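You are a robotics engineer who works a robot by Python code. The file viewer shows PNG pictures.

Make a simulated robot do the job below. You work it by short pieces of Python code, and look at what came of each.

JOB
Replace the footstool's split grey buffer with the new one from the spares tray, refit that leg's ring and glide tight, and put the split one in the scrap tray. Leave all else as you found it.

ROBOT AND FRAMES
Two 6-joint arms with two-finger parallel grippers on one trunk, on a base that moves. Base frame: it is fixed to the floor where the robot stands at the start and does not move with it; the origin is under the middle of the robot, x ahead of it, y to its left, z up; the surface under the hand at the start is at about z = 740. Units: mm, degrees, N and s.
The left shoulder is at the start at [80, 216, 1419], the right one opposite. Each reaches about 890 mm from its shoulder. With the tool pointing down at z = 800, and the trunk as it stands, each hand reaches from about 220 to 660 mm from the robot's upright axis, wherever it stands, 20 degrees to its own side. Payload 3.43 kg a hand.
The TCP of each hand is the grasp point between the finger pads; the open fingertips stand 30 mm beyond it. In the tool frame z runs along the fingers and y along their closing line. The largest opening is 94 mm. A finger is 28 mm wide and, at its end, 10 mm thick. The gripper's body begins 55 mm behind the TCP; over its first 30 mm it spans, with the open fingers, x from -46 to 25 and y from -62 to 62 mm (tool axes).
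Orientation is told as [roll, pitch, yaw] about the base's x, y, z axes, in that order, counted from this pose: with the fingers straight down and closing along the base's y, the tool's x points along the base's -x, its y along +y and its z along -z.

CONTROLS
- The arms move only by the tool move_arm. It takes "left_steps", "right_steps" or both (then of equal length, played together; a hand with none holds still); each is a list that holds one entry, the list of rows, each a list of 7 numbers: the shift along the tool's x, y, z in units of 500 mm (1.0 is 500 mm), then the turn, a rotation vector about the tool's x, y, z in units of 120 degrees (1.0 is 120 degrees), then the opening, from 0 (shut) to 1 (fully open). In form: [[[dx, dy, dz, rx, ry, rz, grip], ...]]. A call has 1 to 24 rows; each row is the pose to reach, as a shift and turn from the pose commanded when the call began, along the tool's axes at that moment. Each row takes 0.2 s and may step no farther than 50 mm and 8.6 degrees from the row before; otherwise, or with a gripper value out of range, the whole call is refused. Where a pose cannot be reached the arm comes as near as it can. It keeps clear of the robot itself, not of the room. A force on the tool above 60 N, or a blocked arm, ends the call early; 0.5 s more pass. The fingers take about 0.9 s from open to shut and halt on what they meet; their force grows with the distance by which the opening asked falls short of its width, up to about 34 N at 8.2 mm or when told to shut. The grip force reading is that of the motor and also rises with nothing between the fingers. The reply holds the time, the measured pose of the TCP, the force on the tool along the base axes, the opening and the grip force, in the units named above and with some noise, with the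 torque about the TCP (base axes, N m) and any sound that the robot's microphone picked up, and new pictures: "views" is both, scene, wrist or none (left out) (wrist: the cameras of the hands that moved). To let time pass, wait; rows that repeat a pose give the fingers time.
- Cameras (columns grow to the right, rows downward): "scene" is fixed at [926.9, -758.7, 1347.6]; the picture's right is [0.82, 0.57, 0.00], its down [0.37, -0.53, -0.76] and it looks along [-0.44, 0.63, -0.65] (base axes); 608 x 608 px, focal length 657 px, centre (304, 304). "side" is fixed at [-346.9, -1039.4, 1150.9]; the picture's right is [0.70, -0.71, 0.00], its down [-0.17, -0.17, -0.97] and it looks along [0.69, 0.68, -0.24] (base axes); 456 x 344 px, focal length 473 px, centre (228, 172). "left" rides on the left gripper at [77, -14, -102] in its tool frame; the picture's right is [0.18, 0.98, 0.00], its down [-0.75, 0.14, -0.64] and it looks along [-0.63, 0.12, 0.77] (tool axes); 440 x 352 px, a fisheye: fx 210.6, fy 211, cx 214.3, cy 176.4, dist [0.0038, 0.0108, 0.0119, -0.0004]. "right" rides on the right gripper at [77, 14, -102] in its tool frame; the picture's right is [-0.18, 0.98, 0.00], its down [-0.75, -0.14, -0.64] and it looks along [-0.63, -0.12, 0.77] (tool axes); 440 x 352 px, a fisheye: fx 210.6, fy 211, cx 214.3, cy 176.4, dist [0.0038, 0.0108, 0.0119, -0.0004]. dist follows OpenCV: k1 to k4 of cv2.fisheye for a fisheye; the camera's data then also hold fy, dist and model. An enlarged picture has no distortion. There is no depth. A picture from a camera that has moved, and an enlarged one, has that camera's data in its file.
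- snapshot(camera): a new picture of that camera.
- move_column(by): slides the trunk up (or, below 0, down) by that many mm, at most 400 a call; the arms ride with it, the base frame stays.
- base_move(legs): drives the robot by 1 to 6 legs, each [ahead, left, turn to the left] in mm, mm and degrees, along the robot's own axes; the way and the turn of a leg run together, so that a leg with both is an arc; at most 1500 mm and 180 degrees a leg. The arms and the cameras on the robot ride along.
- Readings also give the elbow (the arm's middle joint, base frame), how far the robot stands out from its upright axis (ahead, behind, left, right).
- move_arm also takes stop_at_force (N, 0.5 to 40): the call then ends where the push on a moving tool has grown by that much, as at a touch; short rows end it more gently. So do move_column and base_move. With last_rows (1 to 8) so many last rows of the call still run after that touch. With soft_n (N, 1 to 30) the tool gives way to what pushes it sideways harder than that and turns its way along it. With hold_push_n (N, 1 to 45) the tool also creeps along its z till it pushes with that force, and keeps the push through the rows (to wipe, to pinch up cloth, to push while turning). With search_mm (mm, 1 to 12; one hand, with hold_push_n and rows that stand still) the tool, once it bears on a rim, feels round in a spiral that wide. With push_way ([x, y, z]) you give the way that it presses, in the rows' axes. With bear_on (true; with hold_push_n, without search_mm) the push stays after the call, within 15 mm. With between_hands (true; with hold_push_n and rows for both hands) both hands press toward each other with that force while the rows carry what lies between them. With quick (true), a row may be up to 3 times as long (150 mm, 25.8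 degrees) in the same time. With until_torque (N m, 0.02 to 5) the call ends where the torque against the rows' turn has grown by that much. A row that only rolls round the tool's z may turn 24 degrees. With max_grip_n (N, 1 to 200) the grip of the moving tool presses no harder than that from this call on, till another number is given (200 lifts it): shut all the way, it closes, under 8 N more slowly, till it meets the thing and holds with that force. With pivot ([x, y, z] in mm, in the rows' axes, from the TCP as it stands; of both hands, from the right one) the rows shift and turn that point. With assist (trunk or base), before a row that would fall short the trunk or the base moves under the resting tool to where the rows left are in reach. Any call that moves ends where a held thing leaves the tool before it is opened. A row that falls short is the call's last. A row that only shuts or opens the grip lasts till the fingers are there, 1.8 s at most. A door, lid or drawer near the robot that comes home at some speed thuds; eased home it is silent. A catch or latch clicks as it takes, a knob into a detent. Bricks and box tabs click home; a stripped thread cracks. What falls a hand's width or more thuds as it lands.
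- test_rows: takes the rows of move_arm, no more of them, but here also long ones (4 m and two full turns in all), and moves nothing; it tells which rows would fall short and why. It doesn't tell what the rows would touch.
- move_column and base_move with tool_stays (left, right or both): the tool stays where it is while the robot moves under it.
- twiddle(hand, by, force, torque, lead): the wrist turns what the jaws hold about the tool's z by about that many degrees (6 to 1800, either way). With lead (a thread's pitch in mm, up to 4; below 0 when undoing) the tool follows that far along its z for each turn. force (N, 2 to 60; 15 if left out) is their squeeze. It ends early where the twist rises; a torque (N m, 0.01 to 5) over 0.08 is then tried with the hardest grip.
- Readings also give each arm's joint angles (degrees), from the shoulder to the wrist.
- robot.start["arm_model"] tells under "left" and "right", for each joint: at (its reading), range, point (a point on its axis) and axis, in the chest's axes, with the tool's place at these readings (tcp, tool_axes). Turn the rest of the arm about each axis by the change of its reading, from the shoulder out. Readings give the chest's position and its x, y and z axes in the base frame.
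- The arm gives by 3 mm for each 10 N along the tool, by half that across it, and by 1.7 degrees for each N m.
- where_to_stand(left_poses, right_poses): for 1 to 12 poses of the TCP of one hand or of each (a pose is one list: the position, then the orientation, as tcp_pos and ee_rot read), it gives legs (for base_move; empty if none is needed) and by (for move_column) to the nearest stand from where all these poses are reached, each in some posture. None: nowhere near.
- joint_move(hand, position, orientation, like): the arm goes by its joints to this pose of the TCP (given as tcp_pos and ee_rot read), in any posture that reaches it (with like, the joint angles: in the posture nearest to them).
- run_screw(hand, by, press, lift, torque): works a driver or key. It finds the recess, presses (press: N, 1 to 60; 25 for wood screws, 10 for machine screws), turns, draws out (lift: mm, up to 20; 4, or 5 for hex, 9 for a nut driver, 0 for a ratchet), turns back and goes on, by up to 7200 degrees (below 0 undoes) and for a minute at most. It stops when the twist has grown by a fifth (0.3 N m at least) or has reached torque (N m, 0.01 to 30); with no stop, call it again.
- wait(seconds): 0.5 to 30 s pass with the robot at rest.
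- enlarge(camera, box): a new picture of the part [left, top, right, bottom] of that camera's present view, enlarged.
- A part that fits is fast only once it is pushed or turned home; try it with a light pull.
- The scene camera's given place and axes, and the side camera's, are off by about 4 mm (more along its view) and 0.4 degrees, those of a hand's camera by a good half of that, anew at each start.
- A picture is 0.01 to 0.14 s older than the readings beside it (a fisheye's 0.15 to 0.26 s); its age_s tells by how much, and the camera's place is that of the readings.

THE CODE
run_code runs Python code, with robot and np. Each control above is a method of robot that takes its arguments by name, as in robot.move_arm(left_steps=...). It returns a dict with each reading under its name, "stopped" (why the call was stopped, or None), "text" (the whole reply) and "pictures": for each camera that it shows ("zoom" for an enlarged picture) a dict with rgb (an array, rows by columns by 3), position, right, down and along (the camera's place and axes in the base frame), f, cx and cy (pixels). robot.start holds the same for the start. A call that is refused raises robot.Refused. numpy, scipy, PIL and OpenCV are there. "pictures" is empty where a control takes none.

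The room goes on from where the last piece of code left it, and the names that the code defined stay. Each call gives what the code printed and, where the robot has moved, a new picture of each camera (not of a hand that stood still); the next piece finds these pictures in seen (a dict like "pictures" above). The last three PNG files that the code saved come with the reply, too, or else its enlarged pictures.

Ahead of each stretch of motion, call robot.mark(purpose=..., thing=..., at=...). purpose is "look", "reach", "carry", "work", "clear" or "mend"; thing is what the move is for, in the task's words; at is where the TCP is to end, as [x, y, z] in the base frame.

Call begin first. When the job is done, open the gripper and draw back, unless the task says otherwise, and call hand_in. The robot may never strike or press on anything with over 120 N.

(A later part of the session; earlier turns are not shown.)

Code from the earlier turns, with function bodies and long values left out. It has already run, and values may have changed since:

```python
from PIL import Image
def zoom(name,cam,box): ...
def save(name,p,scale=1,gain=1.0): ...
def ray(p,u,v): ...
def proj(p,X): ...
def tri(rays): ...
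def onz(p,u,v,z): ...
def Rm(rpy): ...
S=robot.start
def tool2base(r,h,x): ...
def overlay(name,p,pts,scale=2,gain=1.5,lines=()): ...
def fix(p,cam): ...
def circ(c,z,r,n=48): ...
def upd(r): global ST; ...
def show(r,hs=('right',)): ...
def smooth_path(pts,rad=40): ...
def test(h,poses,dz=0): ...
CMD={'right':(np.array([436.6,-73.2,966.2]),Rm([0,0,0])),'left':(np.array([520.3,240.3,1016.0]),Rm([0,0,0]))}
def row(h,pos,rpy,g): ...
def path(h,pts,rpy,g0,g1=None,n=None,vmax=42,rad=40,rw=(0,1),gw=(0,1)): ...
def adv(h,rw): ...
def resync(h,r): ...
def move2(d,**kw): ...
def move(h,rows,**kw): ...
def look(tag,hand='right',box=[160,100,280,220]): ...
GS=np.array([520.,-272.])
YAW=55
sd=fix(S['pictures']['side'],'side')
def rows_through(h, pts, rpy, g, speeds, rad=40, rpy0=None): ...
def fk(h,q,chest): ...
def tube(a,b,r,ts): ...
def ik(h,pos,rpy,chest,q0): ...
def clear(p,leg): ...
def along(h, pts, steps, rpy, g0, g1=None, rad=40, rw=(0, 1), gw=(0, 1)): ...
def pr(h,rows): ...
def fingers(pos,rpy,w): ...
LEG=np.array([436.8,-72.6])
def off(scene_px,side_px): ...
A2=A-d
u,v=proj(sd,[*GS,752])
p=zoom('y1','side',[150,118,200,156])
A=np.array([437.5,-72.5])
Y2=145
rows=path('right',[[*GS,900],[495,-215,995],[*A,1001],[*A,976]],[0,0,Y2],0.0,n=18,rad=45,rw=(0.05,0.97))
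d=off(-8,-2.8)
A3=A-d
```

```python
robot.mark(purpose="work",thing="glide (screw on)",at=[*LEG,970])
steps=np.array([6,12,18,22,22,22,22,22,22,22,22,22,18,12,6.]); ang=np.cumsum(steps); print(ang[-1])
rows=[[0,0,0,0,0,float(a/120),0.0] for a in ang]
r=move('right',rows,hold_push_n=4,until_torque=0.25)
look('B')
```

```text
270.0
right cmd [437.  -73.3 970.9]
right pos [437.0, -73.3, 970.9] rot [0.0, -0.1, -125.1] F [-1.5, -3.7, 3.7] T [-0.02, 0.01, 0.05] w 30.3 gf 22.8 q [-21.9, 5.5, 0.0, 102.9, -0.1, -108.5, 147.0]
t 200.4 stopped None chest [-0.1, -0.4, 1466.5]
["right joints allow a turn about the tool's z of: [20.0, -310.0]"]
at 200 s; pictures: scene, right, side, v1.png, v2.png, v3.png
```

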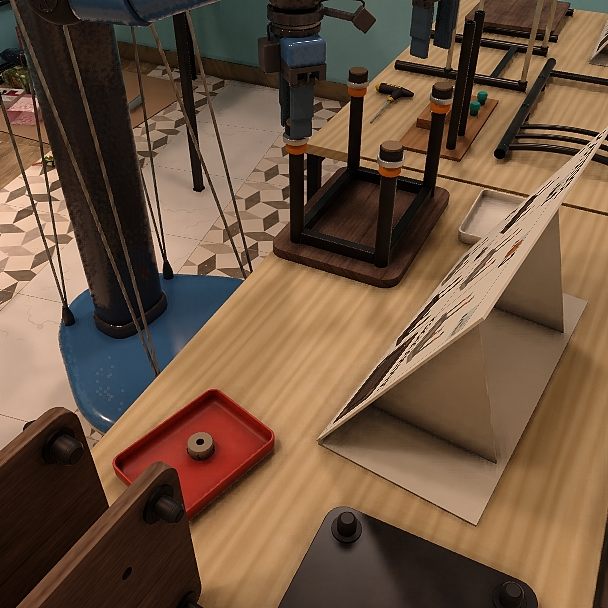

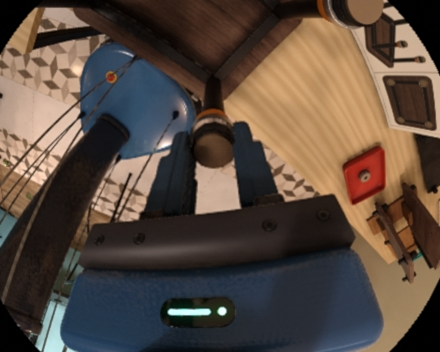

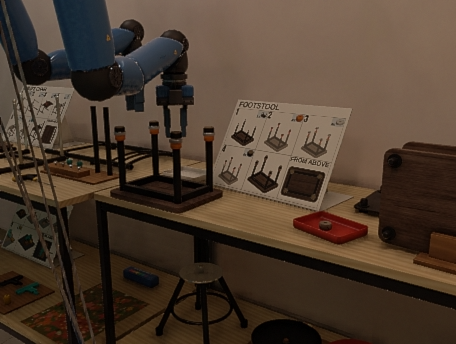

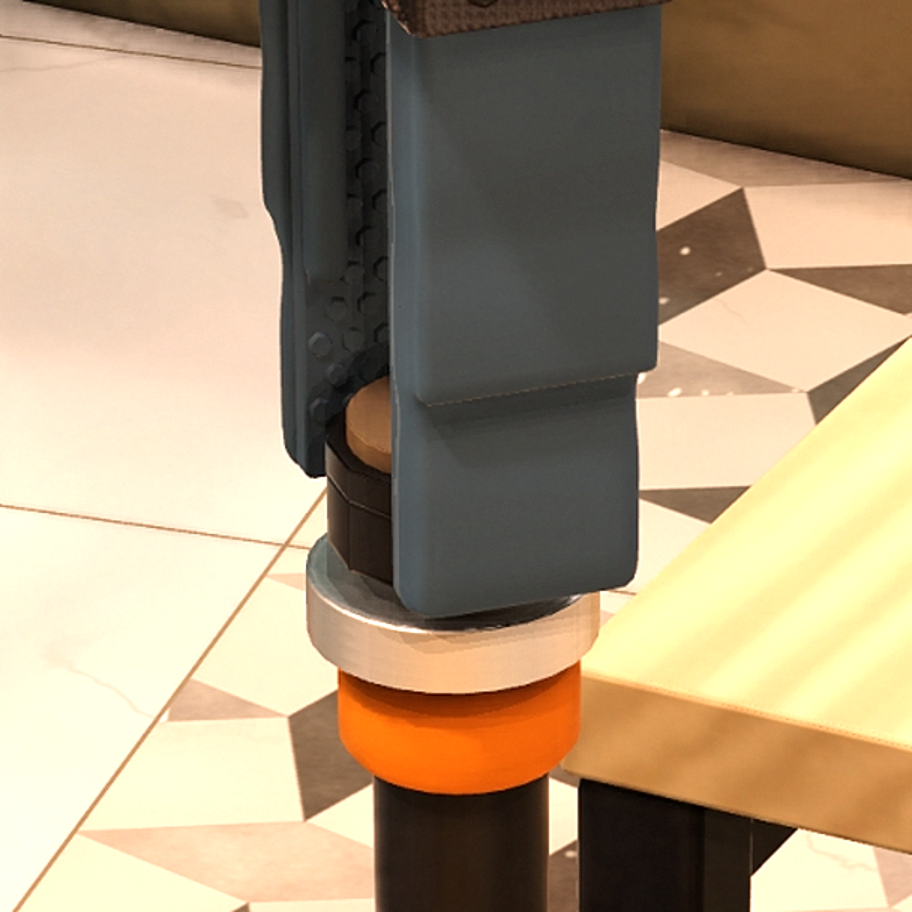

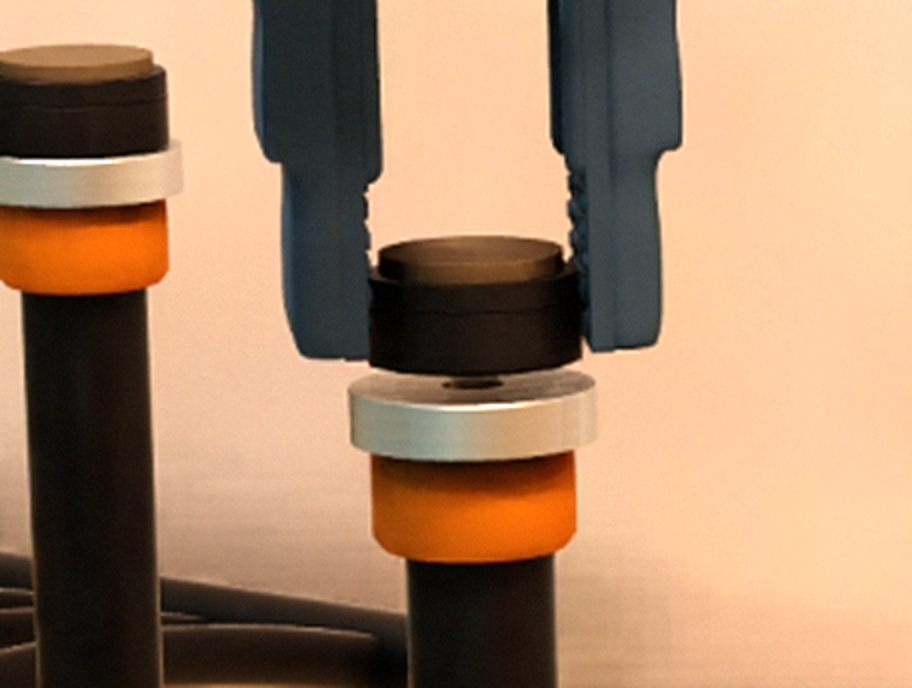

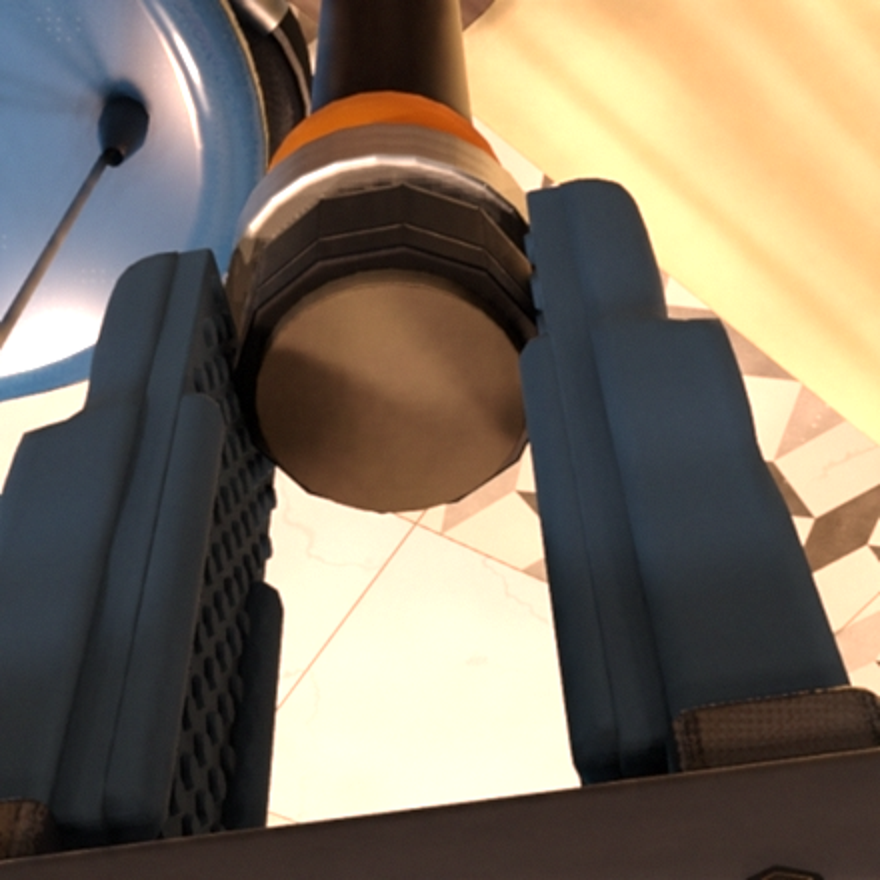

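```python
robot.mark(purpose="work",thing="glide (screw on)",at=[*LEG,965.5])
r=upd(robot.twiddle(hand='right',by=1440,force=20,lead=1.25,torque=0.3)); show(r); print(r['text'].split('chest axes')[1])
look('C')
```

```text
right pos [437.1, -73.8, 965.9] rot [-0.1, 0.0, -125.4] F [-0.1, 0.9, -0.3] T [0.01, -0.04, 0.01] w 47.5 gf 0.0 q [-21.7, 5.3, 0.0, 102.5, 0.1, -107.8, 147.1]
t 268.3 stopped None chest [0.7, -0.4, 1467.5]
: [[1.0, 0.0, -0.0002], [0.0, 1.0, 0.0], [0.0002, 0.0, 1.0]]
fingers rolled: 1080.0
strokes: 7
at 268 s; pictures: scene, right, side, v1.png, v2.png, v3.png
```

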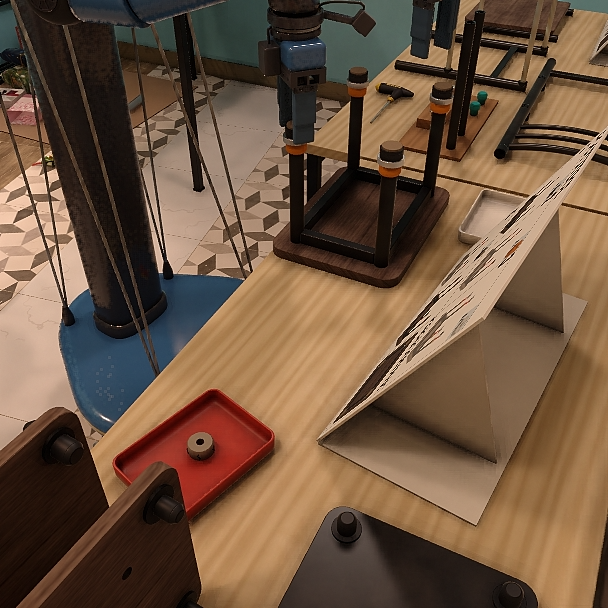

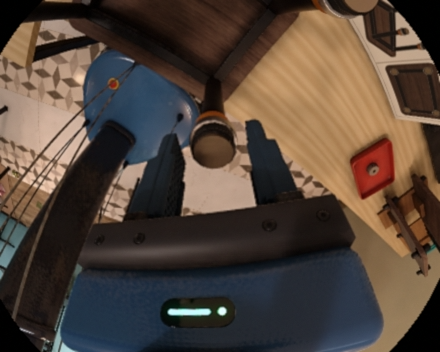

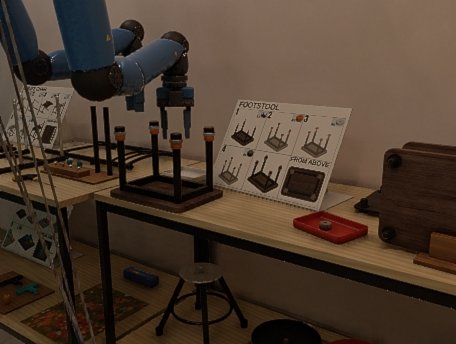

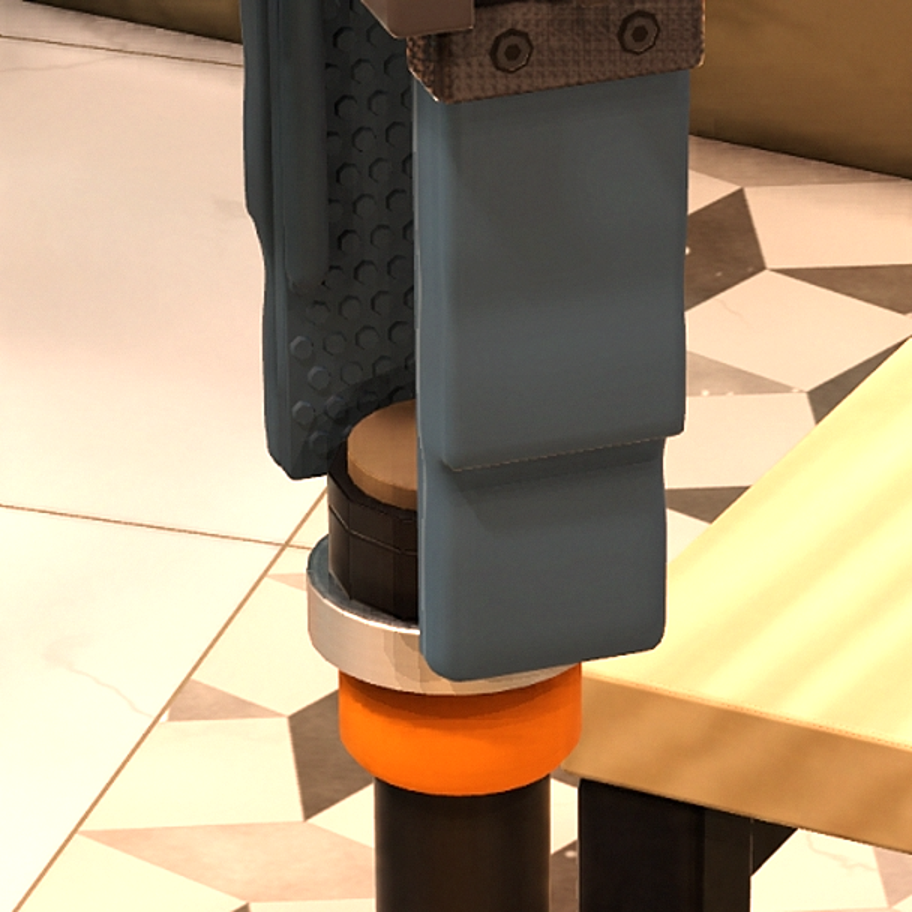

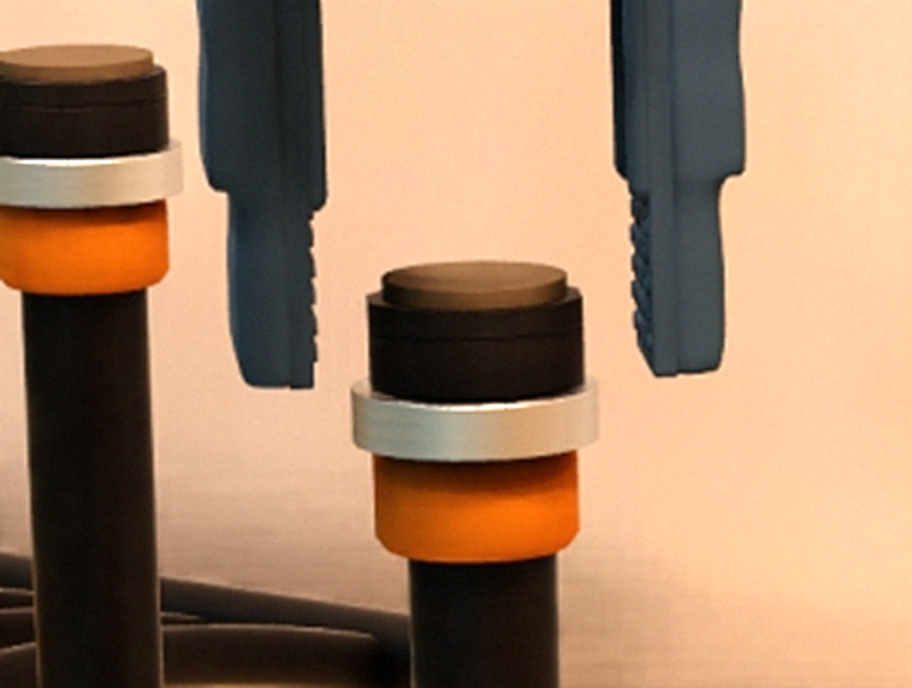

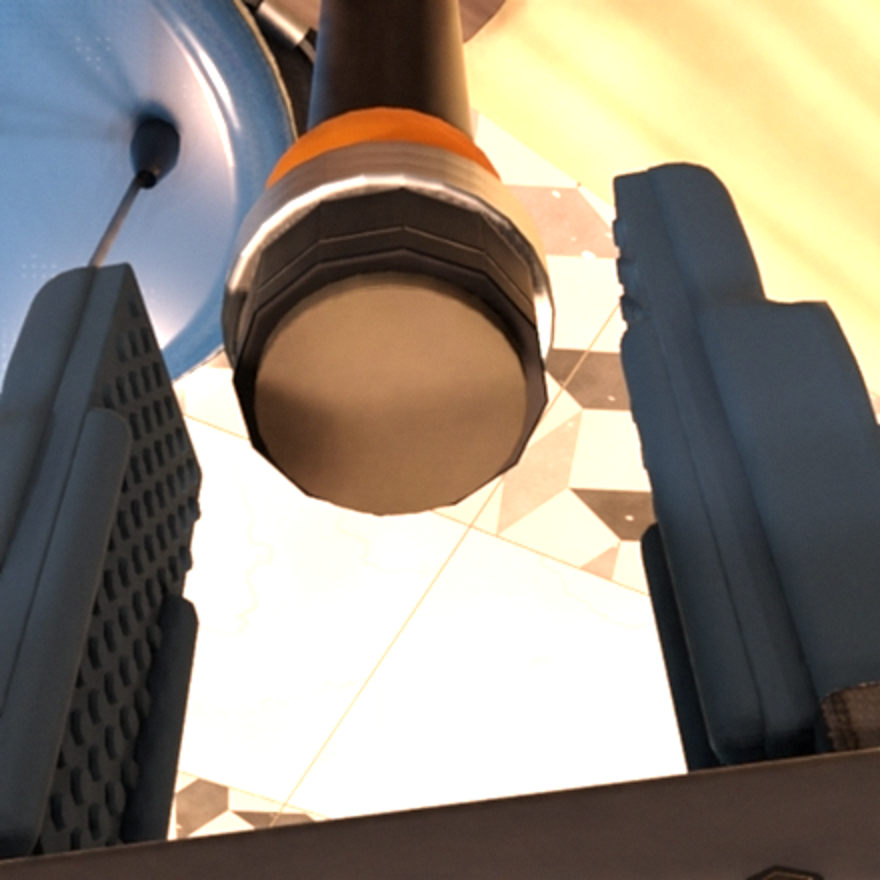

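```python
robot.mark(purpose="work",thing="glide (tighten)",at=[*LEG,965.5])
steps=np.array([8,16,22,22,22,22,22,22,16,8.]); ang=-np.cumsum(steps); print(ang[-1])
rows=[[0,0,0,0,0,float(a/120),0.5] for a in ang]+[[0,0,0,0,0,float(ang[-1]/120),0.0]]
r=move('right',rows,max_grip_n=200)
steps=np.array([5,10,12,12,12,10,10,8,8,8,8,8,8,8,8,8,8,8,8,8,8,8.]); ang=np.cumsum(steps)
r=move('right',[[0,0,float(a/360*1.25/500),0,0,float(a/120),0.0] for a in ang],until_torque=0.28)
look('D')
```

```text
-180.0
right cmd [437.  -73.3 970.9]
right pos [436.7, -74.2, 966.0] rot [0.3, -0.1, 55.0] F [0.0, -0.7, 1.0] T [0.0, 0.02, 0.0] w 30.4 gf 34.1 q [-21.6, 5.3, 0.0, 102.5, 0.3, -107.9, -33.3]
t 271.6 stopped None chest [0.4, -0.4, 1467.5]
["right joints allow a turn about the tool's z of: [200.0, -140.0]"]
right cmd [436.6 -73.1 965.9]
right pos [436.6, -73.1, 965.9] rot [0.3, 0.0, -46.2] F [1.7, 2.4, -0.9] T [-0.03, 0.01, -0.11] w 30.4 gf 33.6 q [-21.8, 5.0, 0.0, 102.8, 0.1, -107.5, 68.0]
t 276.4 stopped stopped in row 12 (right hand): the torque grew by the amount asked; the commanded pose is now the measured one chest [0.8, 0.1, 1467.5]
["right joints allow a turn about the tool's z of: [100.0, -240.0]", 'stopped in row 12 (right hand): the torque grew by the amount asked; the commanded pose is now the measured one']
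at 276 s; pictures: scene, right, side, v1.png, v2.png, v3.png
```

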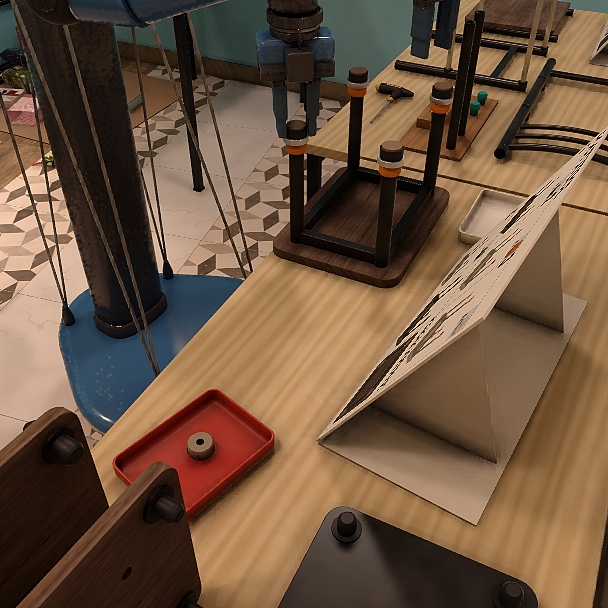

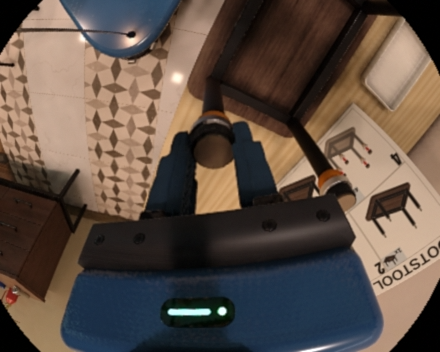

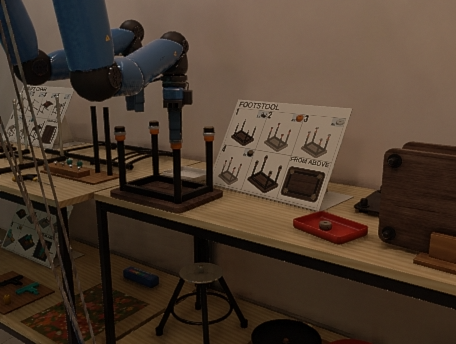

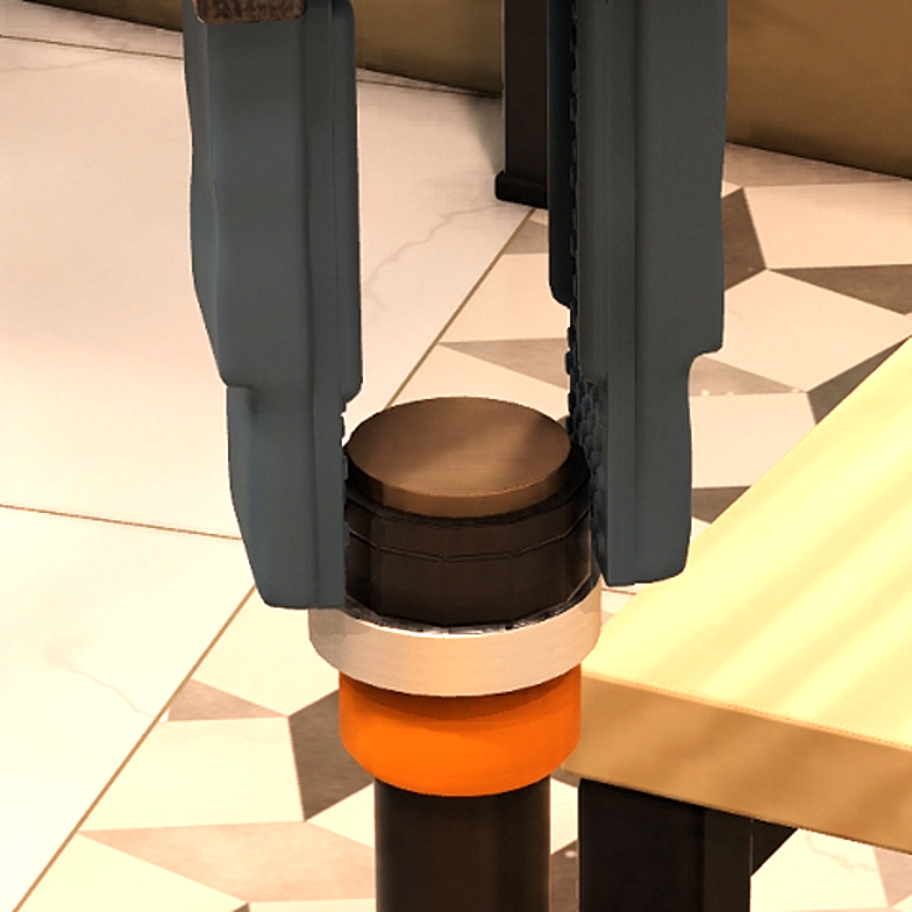

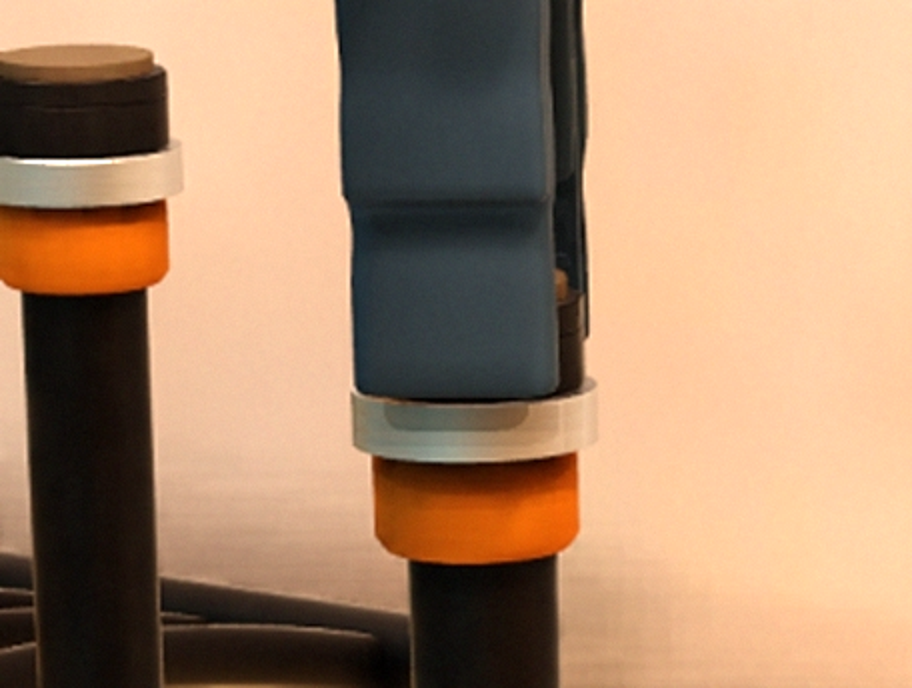

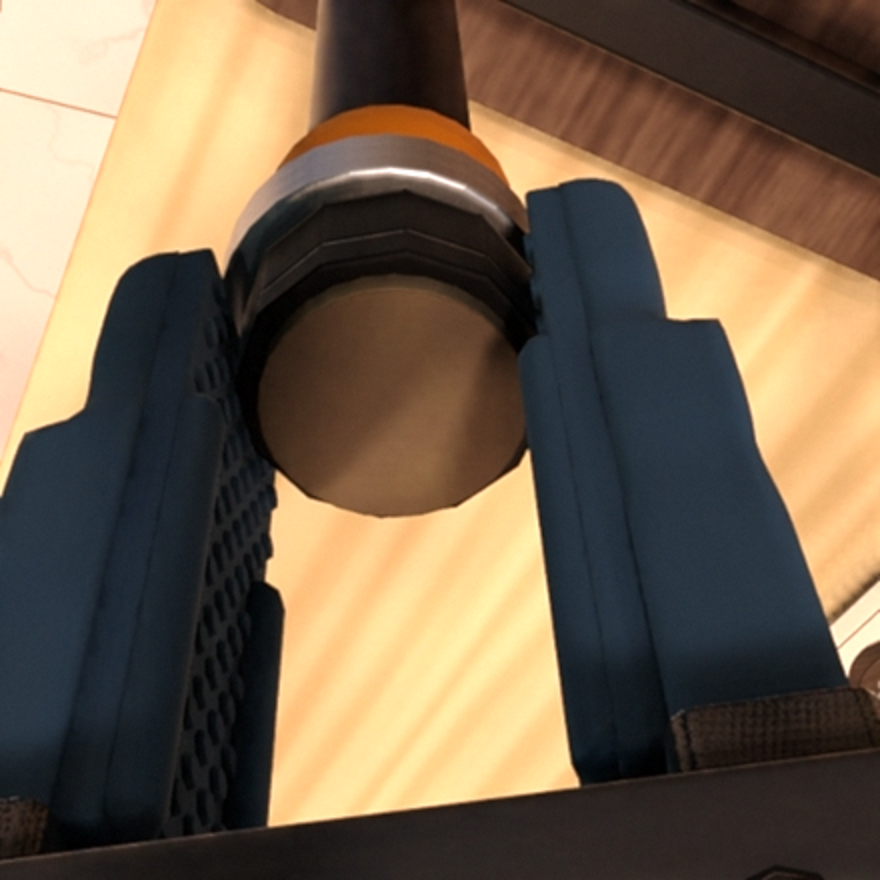

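```python
robot.mark(purpose="work",thing="glide (tighten)",at=[*LEG,965.5])
r=move('right',[[0,0,0,0,0,float(a/120),0.0] for a in np.arange(1.5,15.1,1.5)],until_torque=0.48)
look('E')
```

```text
right cmd [436.6 -73.1 965.9]
right pos [436.6, -73.0, 965.9] rot [0.3, -0.2, -60.3] F [2.6, 1.9, 0.6] T [0.0, 0.01, 0.3] w 30.4 gf 34.2 q [-21.8, 5.0, 0.0, 102.9, -0.1, -107.4, 82.1]
t 280.2 stopped None chest [1.0, 0.0, 1467.5]
["right joints allow a turn about the tool's z of: [90.0, -250.0]"]
at 280 s; pictures: scene, right, side, v1.png, v2.png, v3.png
```

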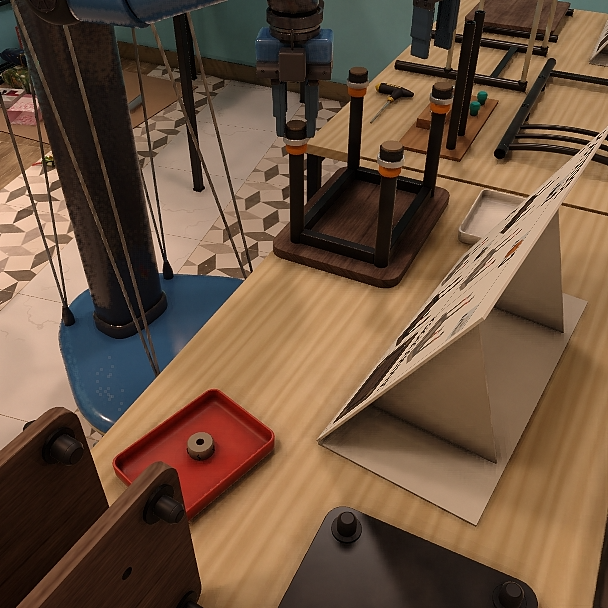

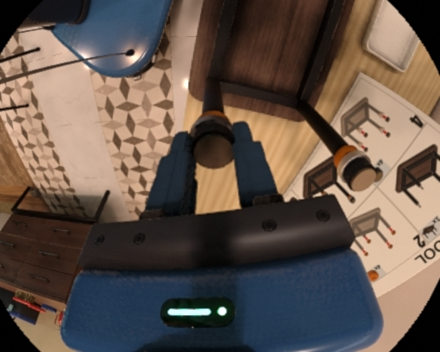

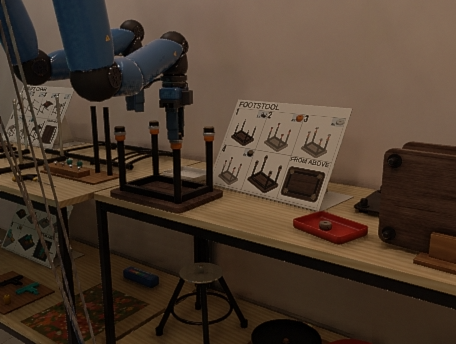

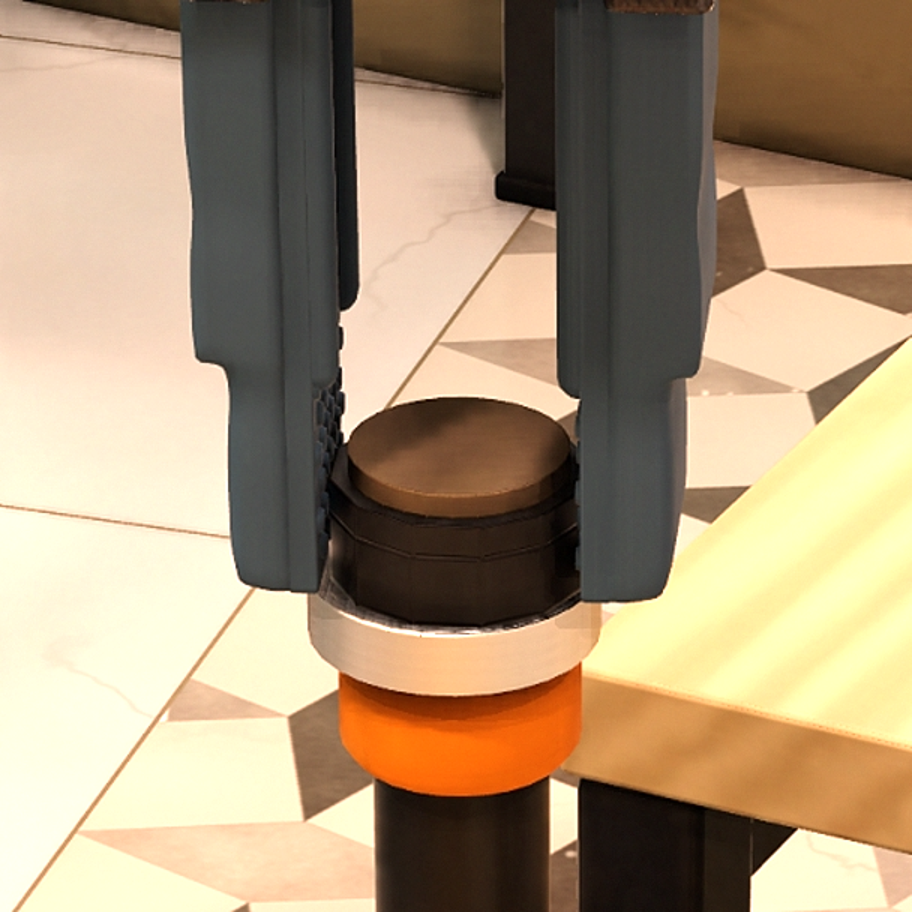

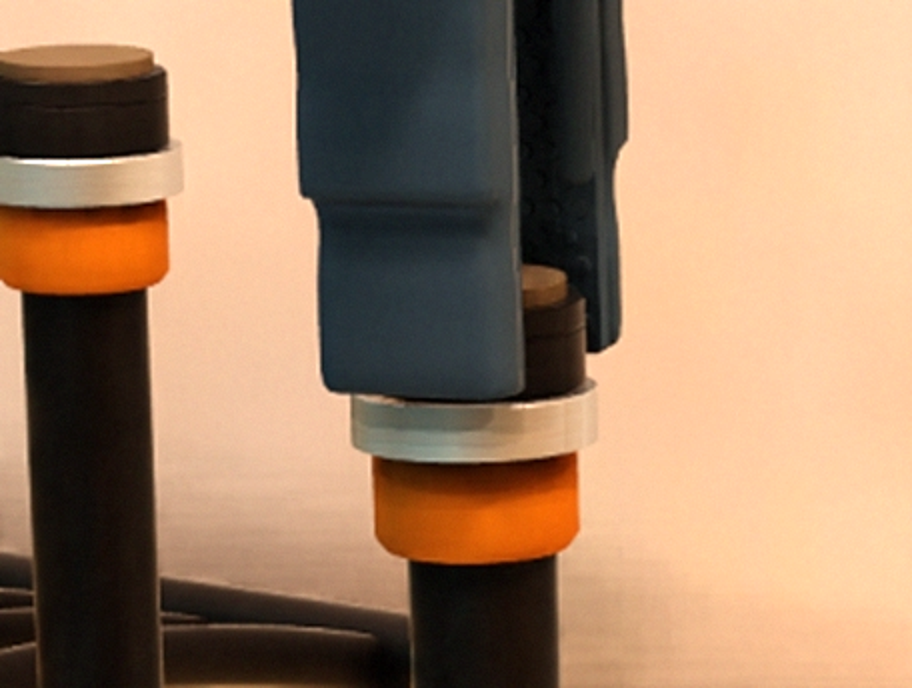

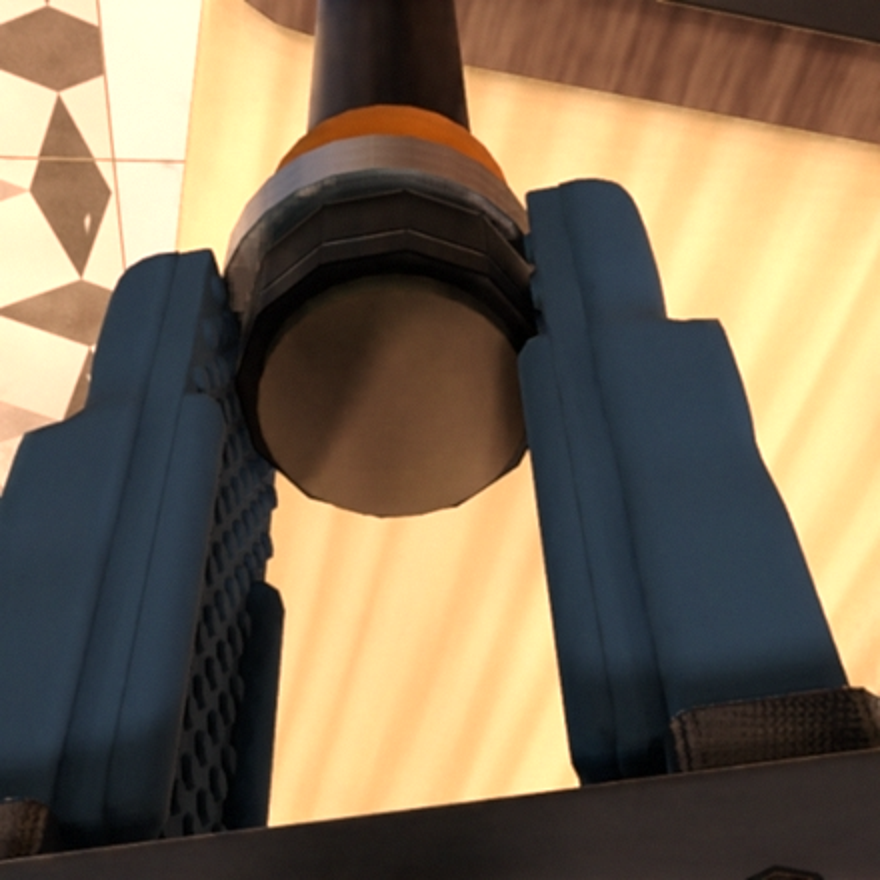

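```python
CMD['right']=(np.array([436.6,-73.1,965.9]),Rm([0.3,0,-61.2]))
robot.mark(purpose="clear",thing="glide",at=[490,-200,1012])
r=move('right',[row('right',CMD['right'][0],CMD['right'][1],0.55)])
rr=path('right',[[436.6,-73.1,1008],[490,-200,1012]],[0,0,-20],0.55,1.0,n=11,rad=22,rw=(0.25,1),gw=(0.2,1))
r=move('right',rr)
p=zoom('F1','scene',[265,50,465,250]); save('v1',p,1.5,1.4)
p=zoom('F2','side',[100,105,230,203]); save('v2',p,2,2.2)
a=S['pictures']['scene']['rgb'].astype(float); b=robot.snapshot(camera='scene')['pictures']['scene']['rgb'].astype(float)
Image.fromarray(np.clip(np.abs(a-b)*3,0,255).astype(np.uint8)).resize((912,912)).save('v3.png')
```

```text
right cmd [436.6 -73.1 965.9]
right pos [437.0, -73.8, 965.3] rot [0.2, -0.2, -60.9] F [0.1, -1.1, -0.1] T [-0.02, 0.0, -0.01] w 51.4 gf 0.0 q [-21.8, 4.9, 0.0, 102.9, -0.1, -107.4, 82.8]
t 281.0 stopped None chest [0.4, -0.6, 1467.5]
["right joints allow a turn about the tool's z of: [90.0, -250.0]"]
right cmd [ 490. -200. 1012.]
right pos [490.9, -200.5, 1012.7] rot [0.3, 0.1, -19.5] F [0.2, 0.1, 0.6] T [-0.04, 0.01, -0.01] w 94.2 gf 0.0 q [-2.1, 11.3, 0.0, 103.5, 0.3, -114.7, 21.7]
t 283.6 stopped None chest [0.7, -0.4, 1467.5]
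["right joints allow a turn about the tool's z of: [150.0, -190.0]"]
at 284 s; pictures: scene, right, side, v1.png, v2.png, v3.png
```

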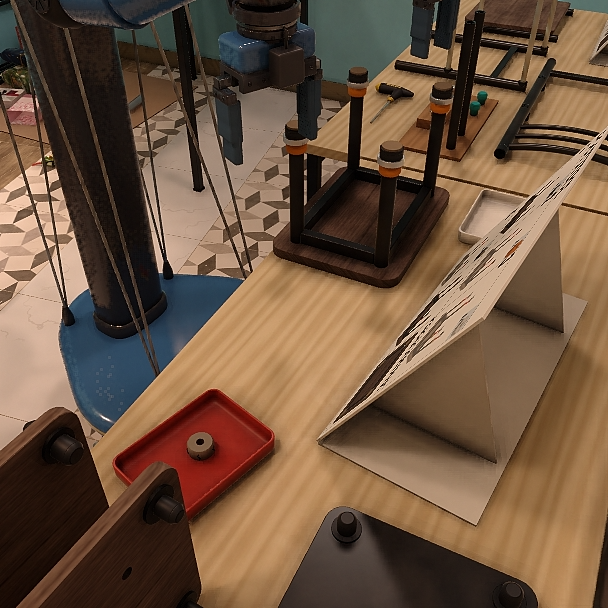

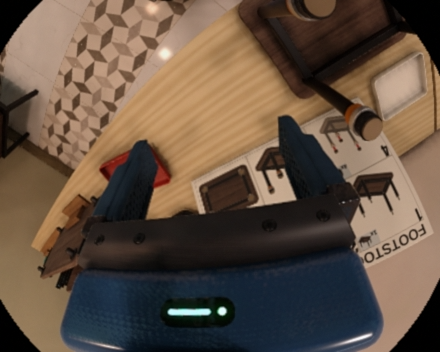

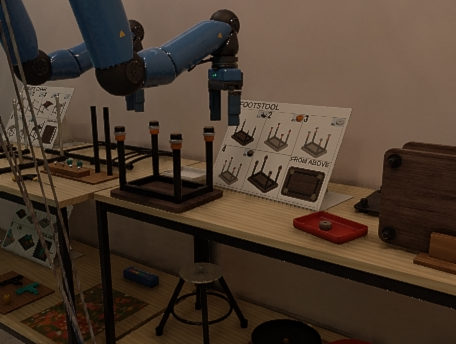

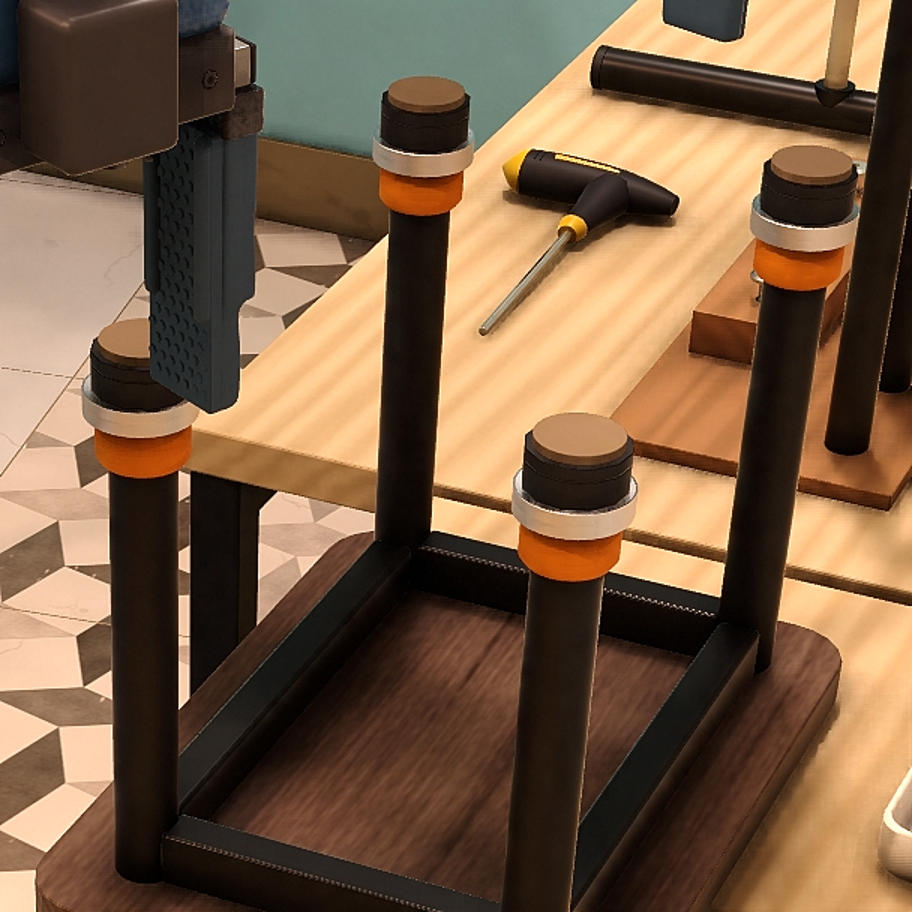

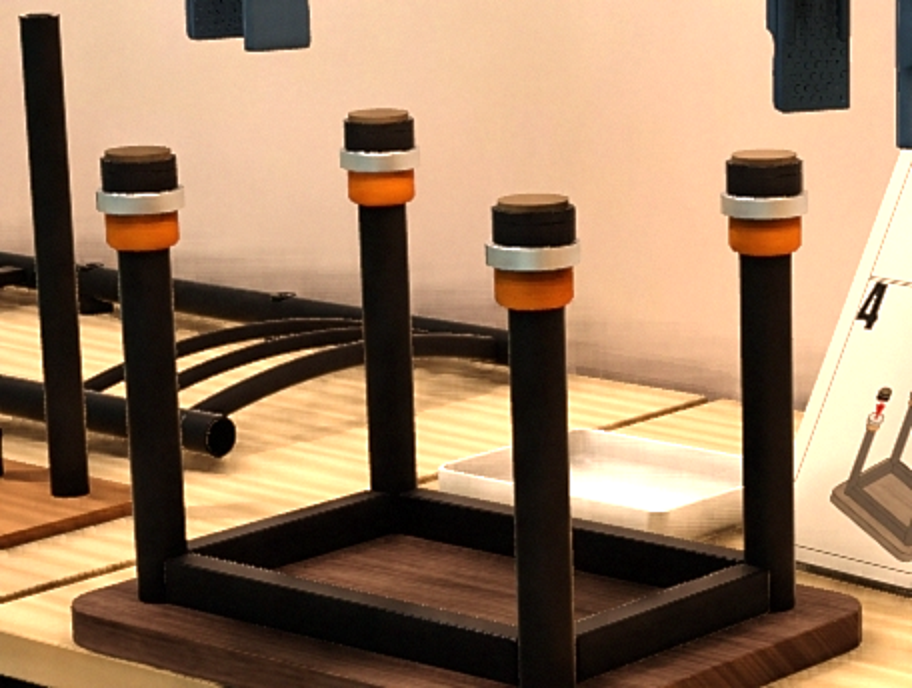

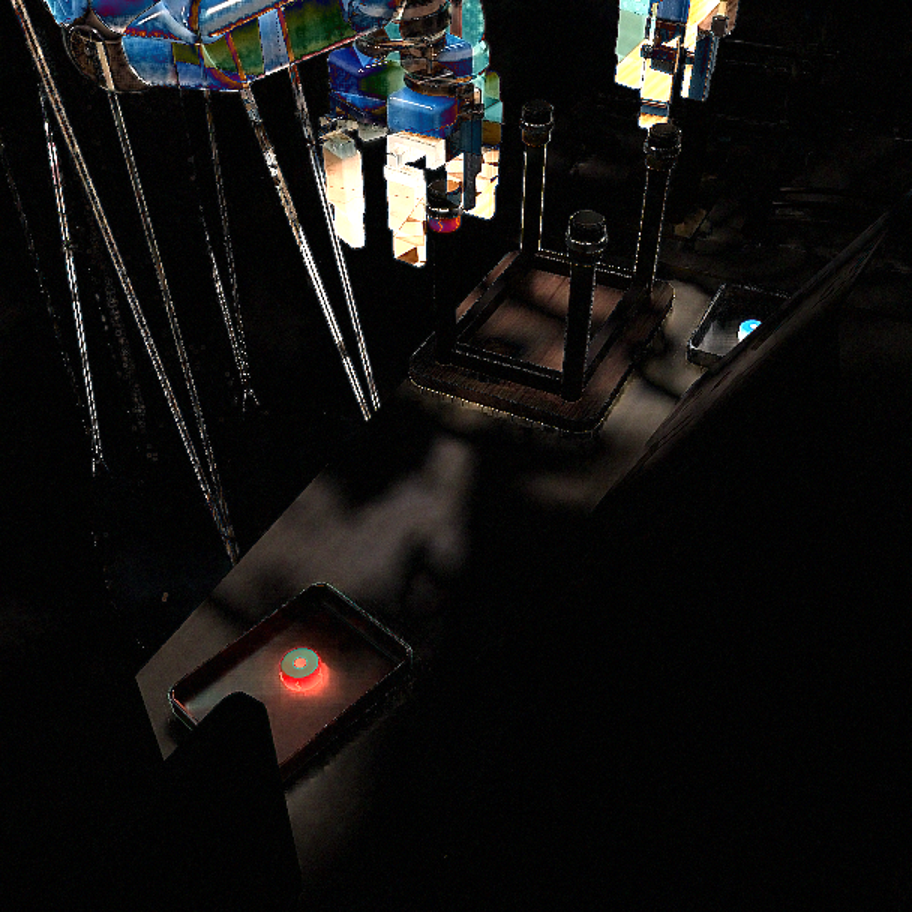

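Request:
hand_in()

```text
Handed in.
```

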